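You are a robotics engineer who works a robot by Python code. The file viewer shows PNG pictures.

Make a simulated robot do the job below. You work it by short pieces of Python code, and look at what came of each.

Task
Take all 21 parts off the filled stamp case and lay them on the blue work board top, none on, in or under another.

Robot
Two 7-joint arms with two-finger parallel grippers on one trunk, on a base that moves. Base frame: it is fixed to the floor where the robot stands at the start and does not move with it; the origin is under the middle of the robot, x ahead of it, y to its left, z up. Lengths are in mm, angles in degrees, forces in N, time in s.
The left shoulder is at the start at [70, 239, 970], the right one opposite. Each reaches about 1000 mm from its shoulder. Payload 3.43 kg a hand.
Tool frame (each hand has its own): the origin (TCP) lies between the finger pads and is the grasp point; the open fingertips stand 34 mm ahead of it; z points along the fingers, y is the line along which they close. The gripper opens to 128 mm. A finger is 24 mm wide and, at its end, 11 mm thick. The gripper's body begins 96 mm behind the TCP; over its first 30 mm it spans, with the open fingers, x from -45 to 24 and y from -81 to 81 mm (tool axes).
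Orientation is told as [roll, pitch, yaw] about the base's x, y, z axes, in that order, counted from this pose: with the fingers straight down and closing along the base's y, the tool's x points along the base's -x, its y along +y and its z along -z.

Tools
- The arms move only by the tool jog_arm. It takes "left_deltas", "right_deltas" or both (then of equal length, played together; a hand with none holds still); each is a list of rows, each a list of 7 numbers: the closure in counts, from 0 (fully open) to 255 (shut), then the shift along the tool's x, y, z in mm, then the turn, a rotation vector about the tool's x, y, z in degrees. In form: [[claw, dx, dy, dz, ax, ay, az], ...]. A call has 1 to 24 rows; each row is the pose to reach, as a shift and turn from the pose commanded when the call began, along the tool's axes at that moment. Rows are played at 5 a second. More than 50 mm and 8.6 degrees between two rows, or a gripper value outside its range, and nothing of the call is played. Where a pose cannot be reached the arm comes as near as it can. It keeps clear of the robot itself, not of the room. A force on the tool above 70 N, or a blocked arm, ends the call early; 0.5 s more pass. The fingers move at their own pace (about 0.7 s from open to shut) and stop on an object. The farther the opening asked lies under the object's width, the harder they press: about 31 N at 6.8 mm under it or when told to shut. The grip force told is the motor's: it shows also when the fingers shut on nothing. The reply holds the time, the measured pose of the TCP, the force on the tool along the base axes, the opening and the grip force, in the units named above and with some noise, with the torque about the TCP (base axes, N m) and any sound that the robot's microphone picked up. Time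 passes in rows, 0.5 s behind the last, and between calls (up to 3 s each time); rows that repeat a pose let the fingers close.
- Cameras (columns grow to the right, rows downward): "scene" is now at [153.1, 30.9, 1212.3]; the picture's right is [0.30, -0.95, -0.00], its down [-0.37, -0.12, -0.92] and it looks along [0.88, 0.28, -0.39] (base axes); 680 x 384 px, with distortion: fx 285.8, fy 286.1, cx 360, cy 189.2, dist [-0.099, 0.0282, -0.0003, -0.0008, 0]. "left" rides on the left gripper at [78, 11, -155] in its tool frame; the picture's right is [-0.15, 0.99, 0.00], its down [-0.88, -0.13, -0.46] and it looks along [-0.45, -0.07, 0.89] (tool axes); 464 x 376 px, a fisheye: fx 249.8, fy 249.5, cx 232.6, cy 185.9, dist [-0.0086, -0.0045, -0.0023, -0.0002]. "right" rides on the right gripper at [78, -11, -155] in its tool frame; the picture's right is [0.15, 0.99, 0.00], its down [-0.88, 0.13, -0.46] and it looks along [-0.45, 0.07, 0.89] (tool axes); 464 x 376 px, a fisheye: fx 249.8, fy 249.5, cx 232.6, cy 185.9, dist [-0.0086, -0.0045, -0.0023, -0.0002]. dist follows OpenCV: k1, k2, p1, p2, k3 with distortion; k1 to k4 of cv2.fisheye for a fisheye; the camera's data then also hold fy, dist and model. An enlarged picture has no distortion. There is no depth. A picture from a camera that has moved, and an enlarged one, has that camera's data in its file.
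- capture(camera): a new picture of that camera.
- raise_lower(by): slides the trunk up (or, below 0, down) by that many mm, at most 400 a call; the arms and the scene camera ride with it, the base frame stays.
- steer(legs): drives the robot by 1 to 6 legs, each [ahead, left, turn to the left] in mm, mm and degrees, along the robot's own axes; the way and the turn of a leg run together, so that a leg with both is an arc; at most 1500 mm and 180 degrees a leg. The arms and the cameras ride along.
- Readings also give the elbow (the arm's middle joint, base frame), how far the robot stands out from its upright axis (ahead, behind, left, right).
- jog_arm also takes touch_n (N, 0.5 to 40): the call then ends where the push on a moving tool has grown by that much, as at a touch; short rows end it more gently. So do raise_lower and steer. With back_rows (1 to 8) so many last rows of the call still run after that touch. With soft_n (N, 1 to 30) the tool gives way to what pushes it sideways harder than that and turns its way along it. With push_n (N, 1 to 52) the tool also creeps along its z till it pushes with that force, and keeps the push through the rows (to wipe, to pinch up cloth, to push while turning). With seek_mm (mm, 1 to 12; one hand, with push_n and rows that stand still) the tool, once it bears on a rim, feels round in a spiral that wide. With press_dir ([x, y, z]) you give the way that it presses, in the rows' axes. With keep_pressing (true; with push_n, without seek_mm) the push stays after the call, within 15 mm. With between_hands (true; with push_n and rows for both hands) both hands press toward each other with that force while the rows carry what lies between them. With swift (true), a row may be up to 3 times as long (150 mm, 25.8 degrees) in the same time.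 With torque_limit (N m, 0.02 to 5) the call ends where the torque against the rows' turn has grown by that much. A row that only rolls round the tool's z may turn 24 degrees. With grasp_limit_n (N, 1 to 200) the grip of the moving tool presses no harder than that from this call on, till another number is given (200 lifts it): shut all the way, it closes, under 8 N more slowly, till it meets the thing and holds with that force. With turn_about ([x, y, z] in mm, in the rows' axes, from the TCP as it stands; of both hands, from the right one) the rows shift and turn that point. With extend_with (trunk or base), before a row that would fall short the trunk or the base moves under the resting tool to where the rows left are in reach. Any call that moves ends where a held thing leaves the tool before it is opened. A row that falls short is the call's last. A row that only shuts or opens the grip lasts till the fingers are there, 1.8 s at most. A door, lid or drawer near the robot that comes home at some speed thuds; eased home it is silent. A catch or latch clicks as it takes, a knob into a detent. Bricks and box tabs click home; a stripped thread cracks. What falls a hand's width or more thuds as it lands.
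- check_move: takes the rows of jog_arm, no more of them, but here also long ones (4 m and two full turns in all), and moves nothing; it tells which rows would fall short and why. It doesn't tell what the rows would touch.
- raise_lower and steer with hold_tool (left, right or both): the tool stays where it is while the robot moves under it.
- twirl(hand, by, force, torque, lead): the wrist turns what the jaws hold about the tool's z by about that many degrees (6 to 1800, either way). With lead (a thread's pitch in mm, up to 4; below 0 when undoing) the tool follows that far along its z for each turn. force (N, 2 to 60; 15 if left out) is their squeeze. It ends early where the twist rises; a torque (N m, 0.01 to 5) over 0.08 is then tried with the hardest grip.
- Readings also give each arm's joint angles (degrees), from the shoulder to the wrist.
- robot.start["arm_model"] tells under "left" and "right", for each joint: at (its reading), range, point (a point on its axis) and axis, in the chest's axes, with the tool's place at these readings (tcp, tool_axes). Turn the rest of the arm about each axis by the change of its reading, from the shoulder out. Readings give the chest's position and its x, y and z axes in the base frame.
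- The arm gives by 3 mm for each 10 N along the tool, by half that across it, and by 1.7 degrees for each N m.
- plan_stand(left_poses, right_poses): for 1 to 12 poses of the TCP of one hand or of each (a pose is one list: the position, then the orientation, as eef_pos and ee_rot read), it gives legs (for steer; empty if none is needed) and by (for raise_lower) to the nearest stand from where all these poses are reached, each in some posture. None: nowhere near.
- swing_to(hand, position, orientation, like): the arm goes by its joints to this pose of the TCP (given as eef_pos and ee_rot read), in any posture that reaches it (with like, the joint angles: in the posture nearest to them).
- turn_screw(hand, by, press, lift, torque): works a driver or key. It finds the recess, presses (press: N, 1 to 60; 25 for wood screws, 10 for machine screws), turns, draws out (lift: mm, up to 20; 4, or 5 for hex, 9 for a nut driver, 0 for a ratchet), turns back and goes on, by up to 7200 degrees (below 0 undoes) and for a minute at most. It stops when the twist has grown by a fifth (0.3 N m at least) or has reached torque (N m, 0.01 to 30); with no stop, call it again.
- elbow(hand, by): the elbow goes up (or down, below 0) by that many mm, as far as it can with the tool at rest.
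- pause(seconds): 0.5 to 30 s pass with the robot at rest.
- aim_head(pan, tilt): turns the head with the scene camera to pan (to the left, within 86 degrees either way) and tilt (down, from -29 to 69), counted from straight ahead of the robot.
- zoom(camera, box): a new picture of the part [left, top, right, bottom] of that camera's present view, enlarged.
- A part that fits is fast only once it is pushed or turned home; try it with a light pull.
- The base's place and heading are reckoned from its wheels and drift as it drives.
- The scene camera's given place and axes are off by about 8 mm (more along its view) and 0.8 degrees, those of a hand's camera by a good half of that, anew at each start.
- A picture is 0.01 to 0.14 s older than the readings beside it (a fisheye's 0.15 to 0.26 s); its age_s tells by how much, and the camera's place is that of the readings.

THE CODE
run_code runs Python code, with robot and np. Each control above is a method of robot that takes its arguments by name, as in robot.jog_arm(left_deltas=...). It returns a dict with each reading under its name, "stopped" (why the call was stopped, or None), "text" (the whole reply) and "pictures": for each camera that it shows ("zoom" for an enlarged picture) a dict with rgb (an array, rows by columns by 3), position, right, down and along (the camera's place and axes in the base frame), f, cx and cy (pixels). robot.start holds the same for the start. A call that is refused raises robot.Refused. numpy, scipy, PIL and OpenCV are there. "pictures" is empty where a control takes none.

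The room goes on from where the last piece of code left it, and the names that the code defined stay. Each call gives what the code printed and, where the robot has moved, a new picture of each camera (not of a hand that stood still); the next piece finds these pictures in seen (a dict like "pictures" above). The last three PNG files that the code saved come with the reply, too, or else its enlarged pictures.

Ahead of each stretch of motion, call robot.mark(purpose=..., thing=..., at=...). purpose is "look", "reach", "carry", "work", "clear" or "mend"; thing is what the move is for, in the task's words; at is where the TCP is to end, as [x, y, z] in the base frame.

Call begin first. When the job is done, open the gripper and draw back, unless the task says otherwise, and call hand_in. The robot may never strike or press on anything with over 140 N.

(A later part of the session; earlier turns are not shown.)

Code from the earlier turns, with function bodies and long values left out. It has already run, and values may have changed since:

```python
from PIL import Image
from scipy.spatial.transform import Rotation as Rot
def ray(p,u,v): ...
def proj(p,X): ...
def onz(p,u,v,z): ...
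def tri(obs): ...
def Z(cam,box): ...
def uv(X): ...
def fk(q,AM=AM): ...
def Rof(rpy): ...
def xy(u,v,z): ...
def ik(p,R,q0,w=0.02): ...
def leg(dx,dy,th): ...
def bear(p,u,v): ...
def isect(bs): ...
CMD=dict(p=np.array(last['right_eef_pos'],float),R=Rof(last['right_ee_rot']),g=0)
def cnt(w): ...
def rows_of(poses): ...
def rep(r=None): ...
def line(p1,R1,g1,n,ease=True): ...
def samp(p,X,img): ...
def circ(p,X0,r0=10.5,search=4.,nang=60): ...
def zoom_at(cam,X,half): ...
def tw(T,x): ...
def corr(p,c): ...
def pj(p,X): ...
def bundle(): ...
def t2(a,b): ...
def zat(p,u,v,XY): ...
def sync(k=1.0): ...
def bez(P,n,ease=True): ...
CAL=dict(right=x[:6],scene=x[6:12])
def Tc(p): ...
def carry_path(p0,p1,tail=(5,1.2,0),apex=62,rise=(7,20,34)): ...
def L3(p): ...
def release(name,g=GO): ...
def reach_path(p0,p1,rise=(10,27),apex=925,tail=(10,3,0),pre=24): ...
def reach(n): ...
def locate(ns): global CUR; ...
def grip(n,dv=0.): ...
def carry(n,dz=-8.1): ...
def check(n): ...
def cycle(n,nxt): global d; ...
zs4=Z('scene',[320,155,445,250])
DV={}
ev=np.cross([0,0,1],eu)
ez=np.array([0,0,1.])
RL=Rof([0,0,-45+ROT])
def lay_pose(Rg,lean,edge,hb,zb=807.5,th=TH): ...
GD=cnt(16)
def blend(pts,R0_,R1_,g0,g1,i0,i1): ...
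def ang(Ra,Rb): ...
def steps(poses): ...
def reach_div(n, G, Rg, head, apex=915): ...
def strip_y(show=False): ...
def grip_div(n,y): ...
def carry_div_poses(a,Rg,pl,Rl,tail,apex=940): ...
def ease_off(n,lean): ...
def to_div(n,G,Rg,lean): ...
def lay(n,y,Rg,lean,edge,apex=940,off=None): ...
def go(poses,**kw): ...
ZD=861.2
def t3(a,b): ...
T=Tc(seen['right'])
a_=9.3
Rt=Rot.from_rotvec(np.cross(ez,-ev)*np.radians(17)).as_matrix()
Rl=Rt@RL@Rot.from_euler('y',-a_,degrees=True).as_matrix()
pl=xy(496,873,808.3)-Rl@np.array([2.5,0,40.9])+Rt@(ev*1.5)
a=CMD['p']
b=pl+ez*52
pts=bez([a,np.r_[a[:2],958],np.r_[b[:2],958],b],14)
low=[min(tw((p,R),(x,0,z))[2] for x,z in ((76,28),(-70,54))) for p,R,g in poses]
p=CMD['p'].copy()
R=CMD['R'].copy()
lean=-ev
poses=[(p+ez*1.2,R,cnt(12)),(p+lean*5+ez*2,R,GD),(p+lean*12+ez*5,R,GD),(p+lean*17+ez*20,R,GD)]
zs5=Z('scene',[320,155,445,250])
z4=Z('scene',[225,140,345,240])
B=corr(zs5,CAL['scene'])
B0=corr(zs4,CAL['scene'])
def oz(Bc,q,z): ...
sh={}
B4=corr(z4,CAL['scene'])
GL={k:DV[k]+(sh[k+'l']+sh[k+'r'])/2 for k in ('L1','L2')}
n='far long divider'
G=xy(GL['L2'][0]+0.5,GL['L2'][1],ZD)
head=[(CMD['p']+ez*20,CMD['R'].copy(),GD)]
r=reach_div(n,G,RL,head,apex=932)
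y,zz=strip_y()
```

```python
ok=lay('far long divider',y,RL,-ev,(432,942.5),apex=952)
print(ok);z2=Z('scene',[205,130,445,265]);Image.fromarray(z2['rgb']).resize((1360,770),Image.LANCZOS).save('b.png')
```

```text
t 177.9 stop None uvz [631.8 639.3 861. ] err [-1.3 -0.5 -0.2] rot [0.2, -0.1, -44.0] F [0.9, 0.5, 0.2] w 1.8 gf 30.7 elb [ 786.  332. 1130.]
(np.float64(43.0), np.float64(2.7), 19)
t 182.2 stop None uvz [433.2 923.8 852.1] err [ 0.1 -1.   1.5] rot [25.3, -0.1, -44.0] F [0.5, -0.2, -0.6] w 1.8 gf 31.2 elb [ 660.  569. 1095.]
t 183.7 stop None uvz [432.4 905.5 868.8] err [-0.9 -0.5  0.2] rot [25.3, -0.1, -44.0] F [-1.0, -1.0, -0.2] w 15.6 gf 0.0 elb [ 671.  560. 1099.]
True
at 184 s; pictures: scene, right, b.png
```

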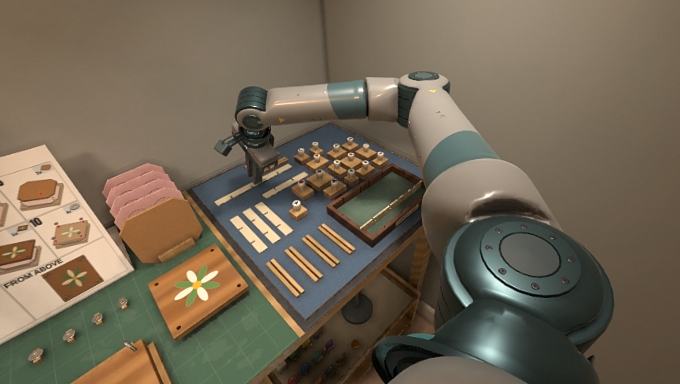

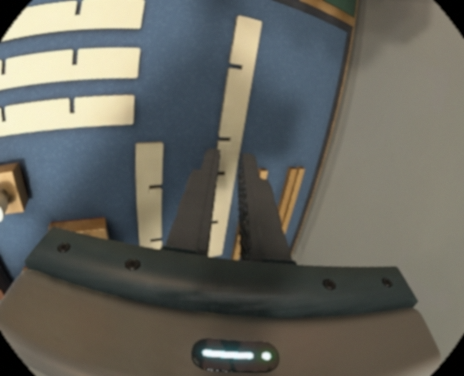

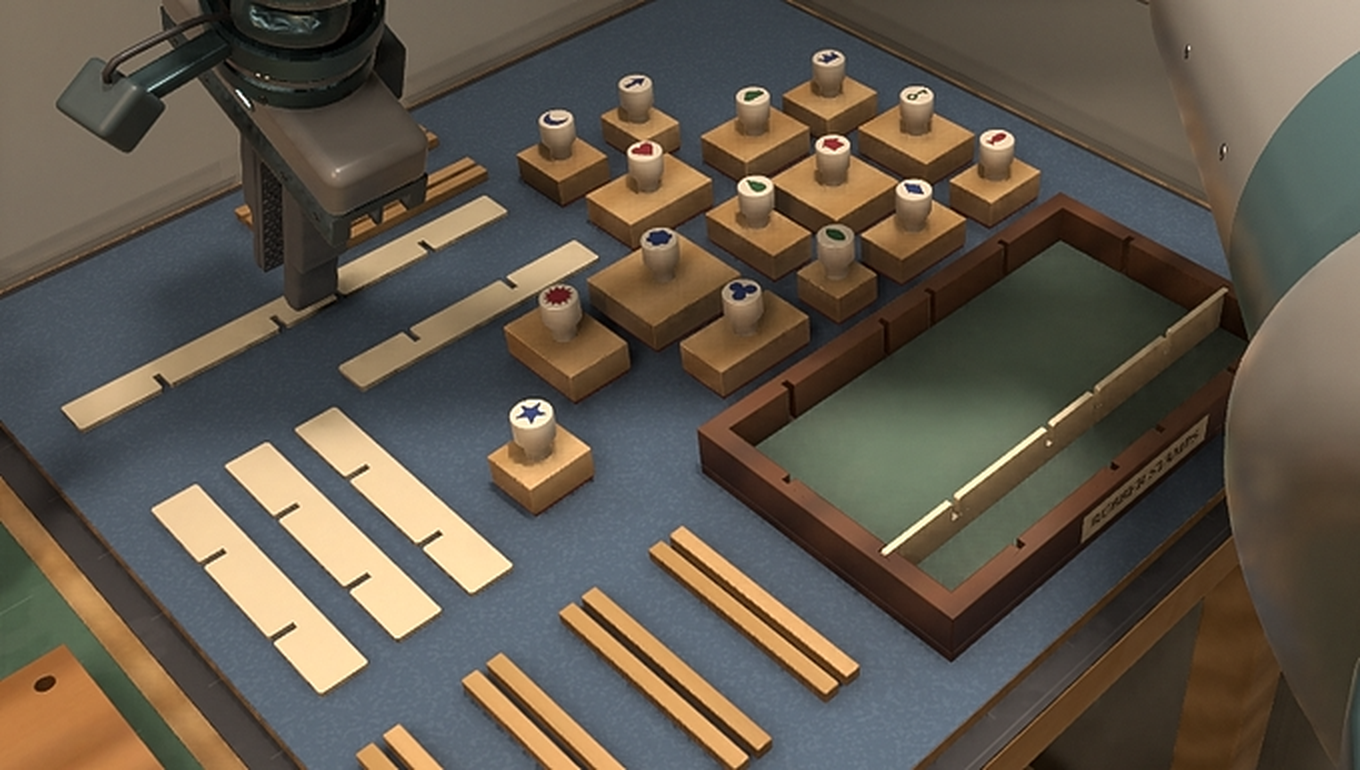

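```python
B=corr(z2,CAL['scene'])
for nm,q in dict(L2nl=(82,429),L2nr=(507,212),L2fl=(61,409),s4fl=(339,369),s4fr=(578,240)).items(): print(nm,oz(B,q,810.5))
print('L1 left end',oz(B,(884,553),835.5))
n='near long divider'
ok,y=to_div(n,xy(GL['L1'][0]+0.3,GL['L1'][1],ZD),RL,-ev);print(ok)
z2=Z('scene',[205,130,445,265]);Image.fromarray(z2['rgb']).resize((1360,770),Image.LANCZOS).save('b.png')
```

```text
L2nl [314.4 920.3 810.5]
L2nr [557.2 922.1 810.5]
L2fl [313.3 940.9 810.5]
s4fl [422.7 871.9 810.5]
s4fr [569.7 873.3 810.5]
L1 left end [512.7 580.6 835.5]
(np.float64(44.2), np.float64(2.4), 16)
t 187.3 stop None uvz [634.7 581.8 861.9] err [ 0.5 -0.5  0.7] rot [0.1, 0.0, -43.8] F [-0.2, -1.2, 0.2] w 15.6 gf 0.0 elb [ 792.  280. 1127.]
strip y [-0.   0.1 -0.3 -0.1 -0.1 -0.1 -0.2] depth 9.0
True
at 187 s; pictures: scene, right, a.png, b.png
```

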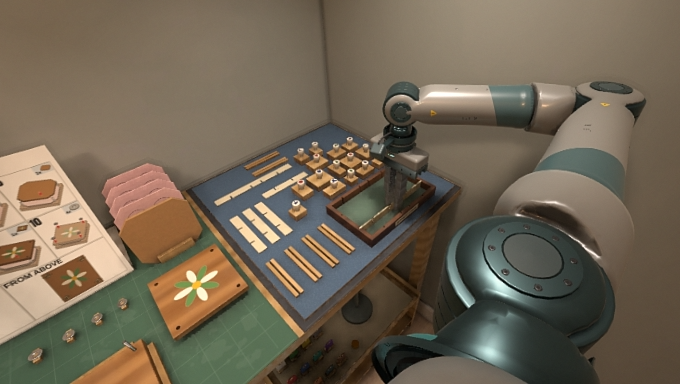

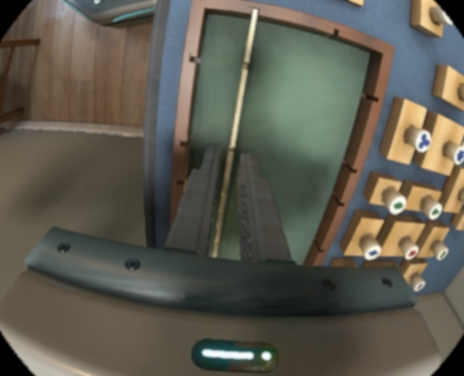

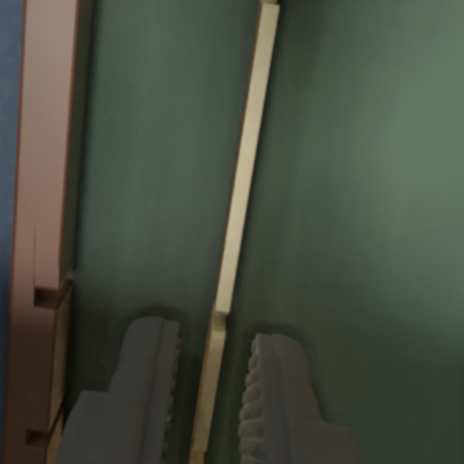

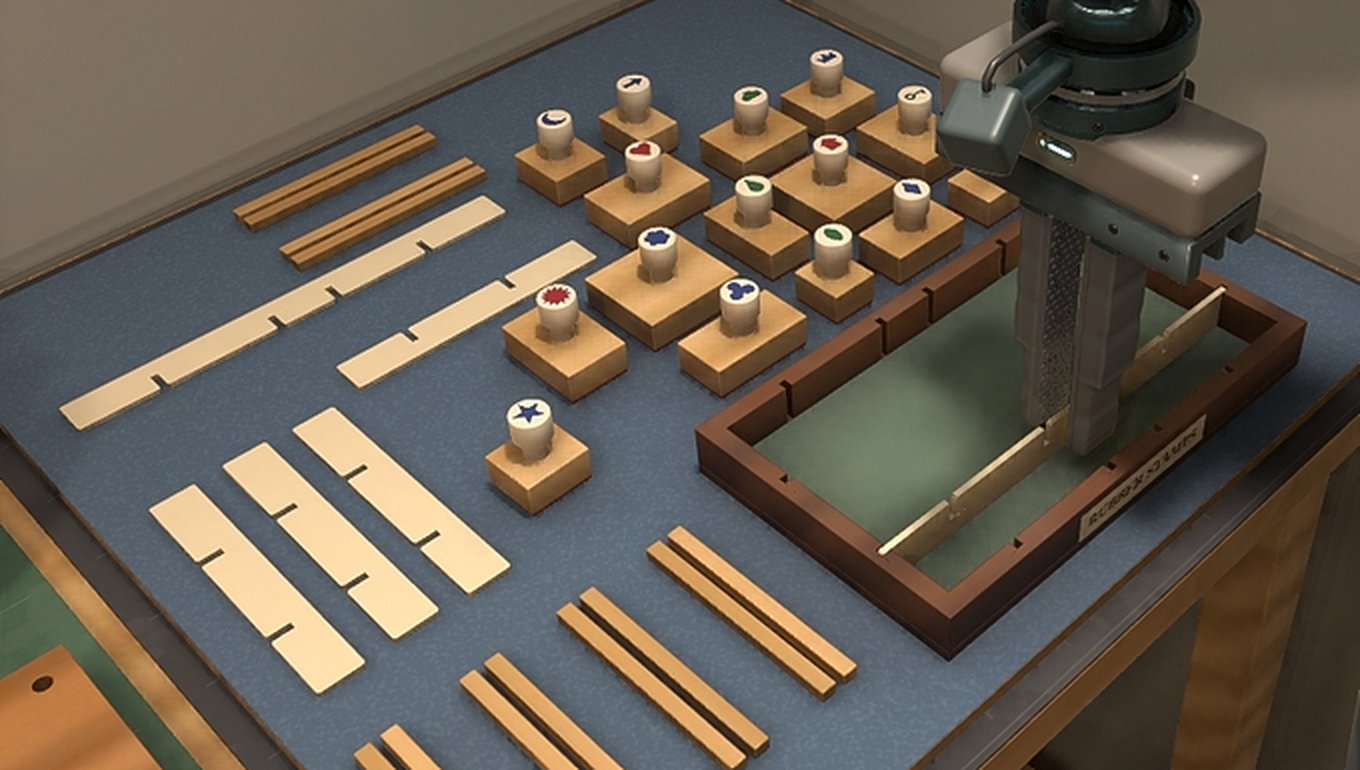

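```python
ok=lay(n,y,RL,-ev,(432,907.8),apex=952);print(ok)
if ok:
    a=CMD['p'];b=xy(560,790,1060)
    pts=bez([a,a+ez*90-ev*15,b],8)
    poses=blend(pts,CMD['R'],RL,GD,0,1,8);print(steps(poses))
    robot.mark(purpose='clear',thing='parts on the work board',at=L3(b))
    r=go(poses);rep()
z2=Z('scene',[205,130,445,265]);Image.fromarray(z2['rgb']).resize((1360,770),Image.LANCZOS).save('b.png')
z3=Z('right',[90,0,370,260]);Image.fromarray(z3['rgb']).resize((1160,1160),Image.LANCZOS).save('a.png')
```

```text
t 188.3 stop None uvz [634.6 581.3 862.4] err [ 0.1 -0.8  1.2] rot [0.1, 0.0, -43.8] F [0.1, 0.7, 0.8] w 1.8 gf 31.7 elb [ 791.  282. 1128.]
(np.float64(45.2), np.float64(2.7), 19)
t 192.4 stop None uvz [432.6 890.1 852.5] err [0.5 0.1 1.9] rot [25.5, -0.1, -44.1] F [1.1, 0.7, 3.4] w 1.8 gf 30.8 elb [ 676.  549. 1097.]
t 193.9 stop None uvz [432.3 871.6 868.5] err [-0.4  0.2 -0.1] rot [25.3, -0.3, -44.1] F [0.1, -0.2, 0.0] w 15.9 gf 0.0 elb [ 686.  541. 1103.]
True
(np.float64(41.7), np.float64(4.2), 8)
t 196.1 stop None uvz [ 560.7  790.1 1062.7] err [ 0.6 -0.4  2.7] rot [0.4, 0.1, -43.8] F [-0.6, 1.1, 0.3] w 128.0 gf 0.0 elb [ 710.  512. 1171.]
at 196 s; pictures: scene, right, b.png, a.png
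```

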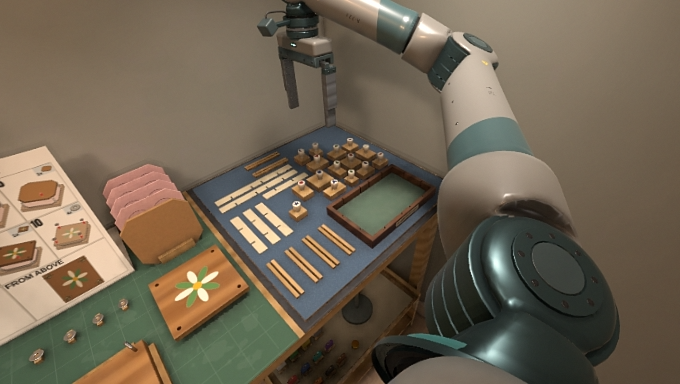

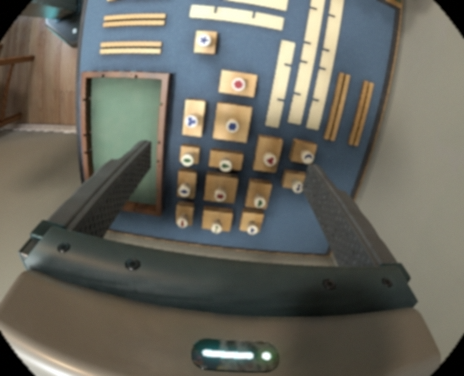

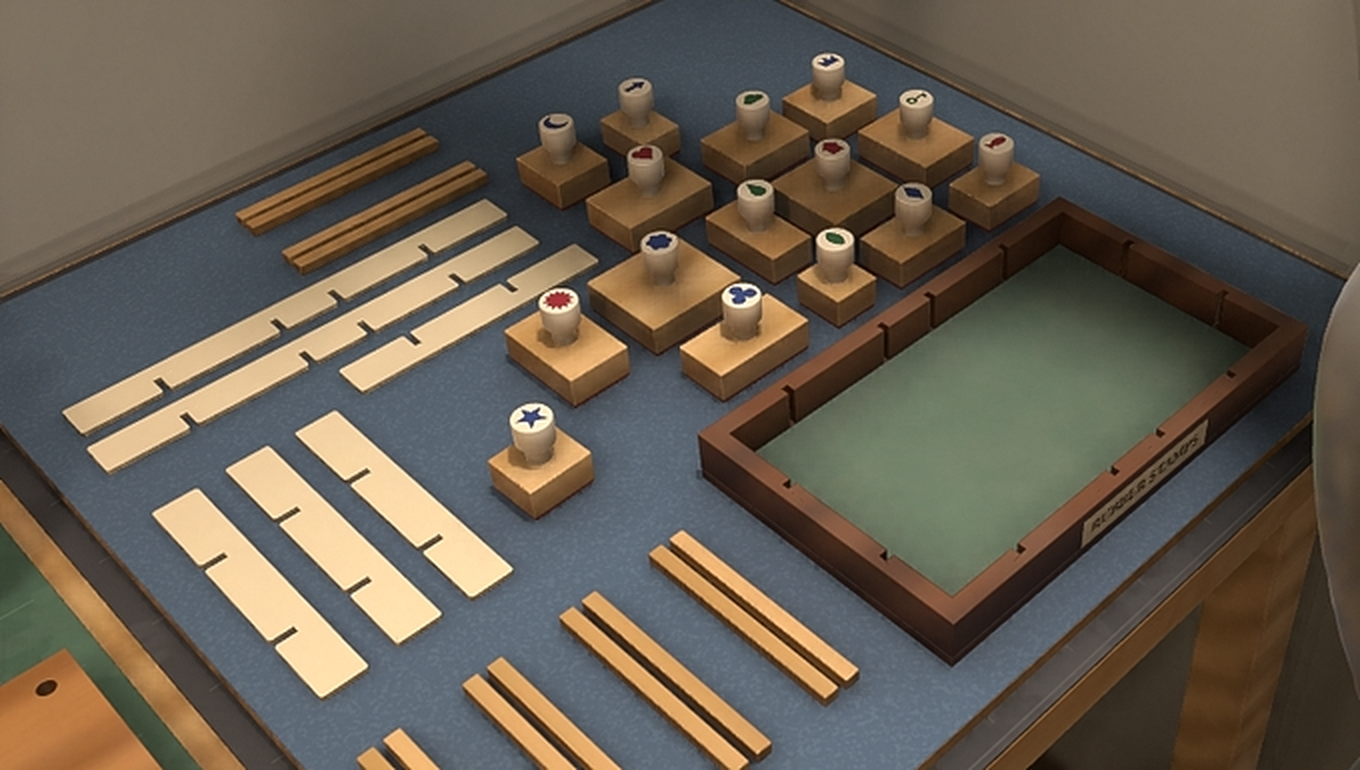

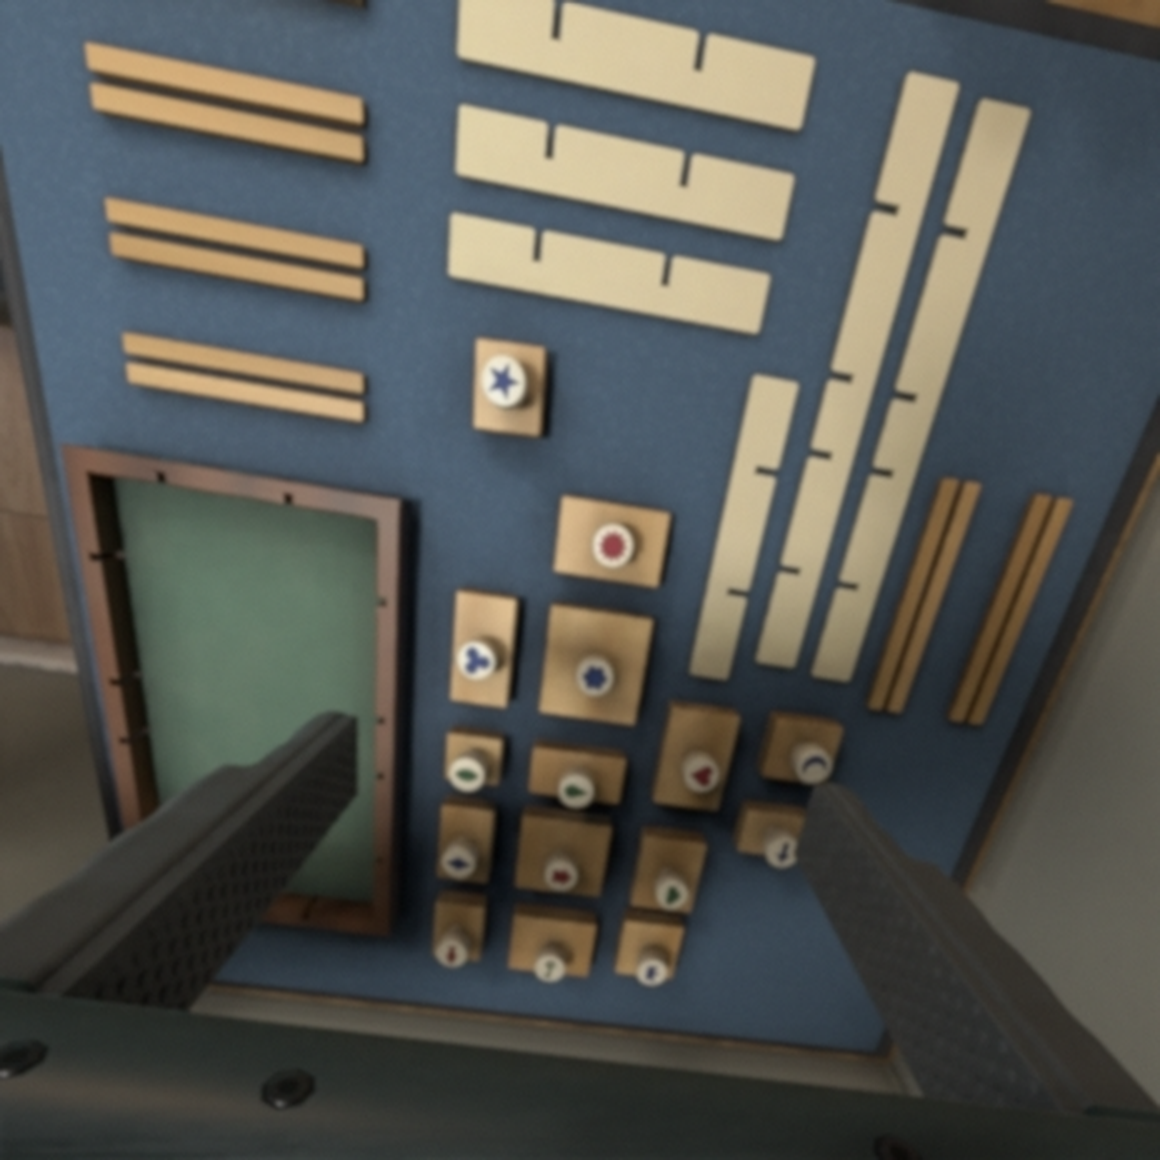

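Request:
hand_in()

```text
Handed in.
```

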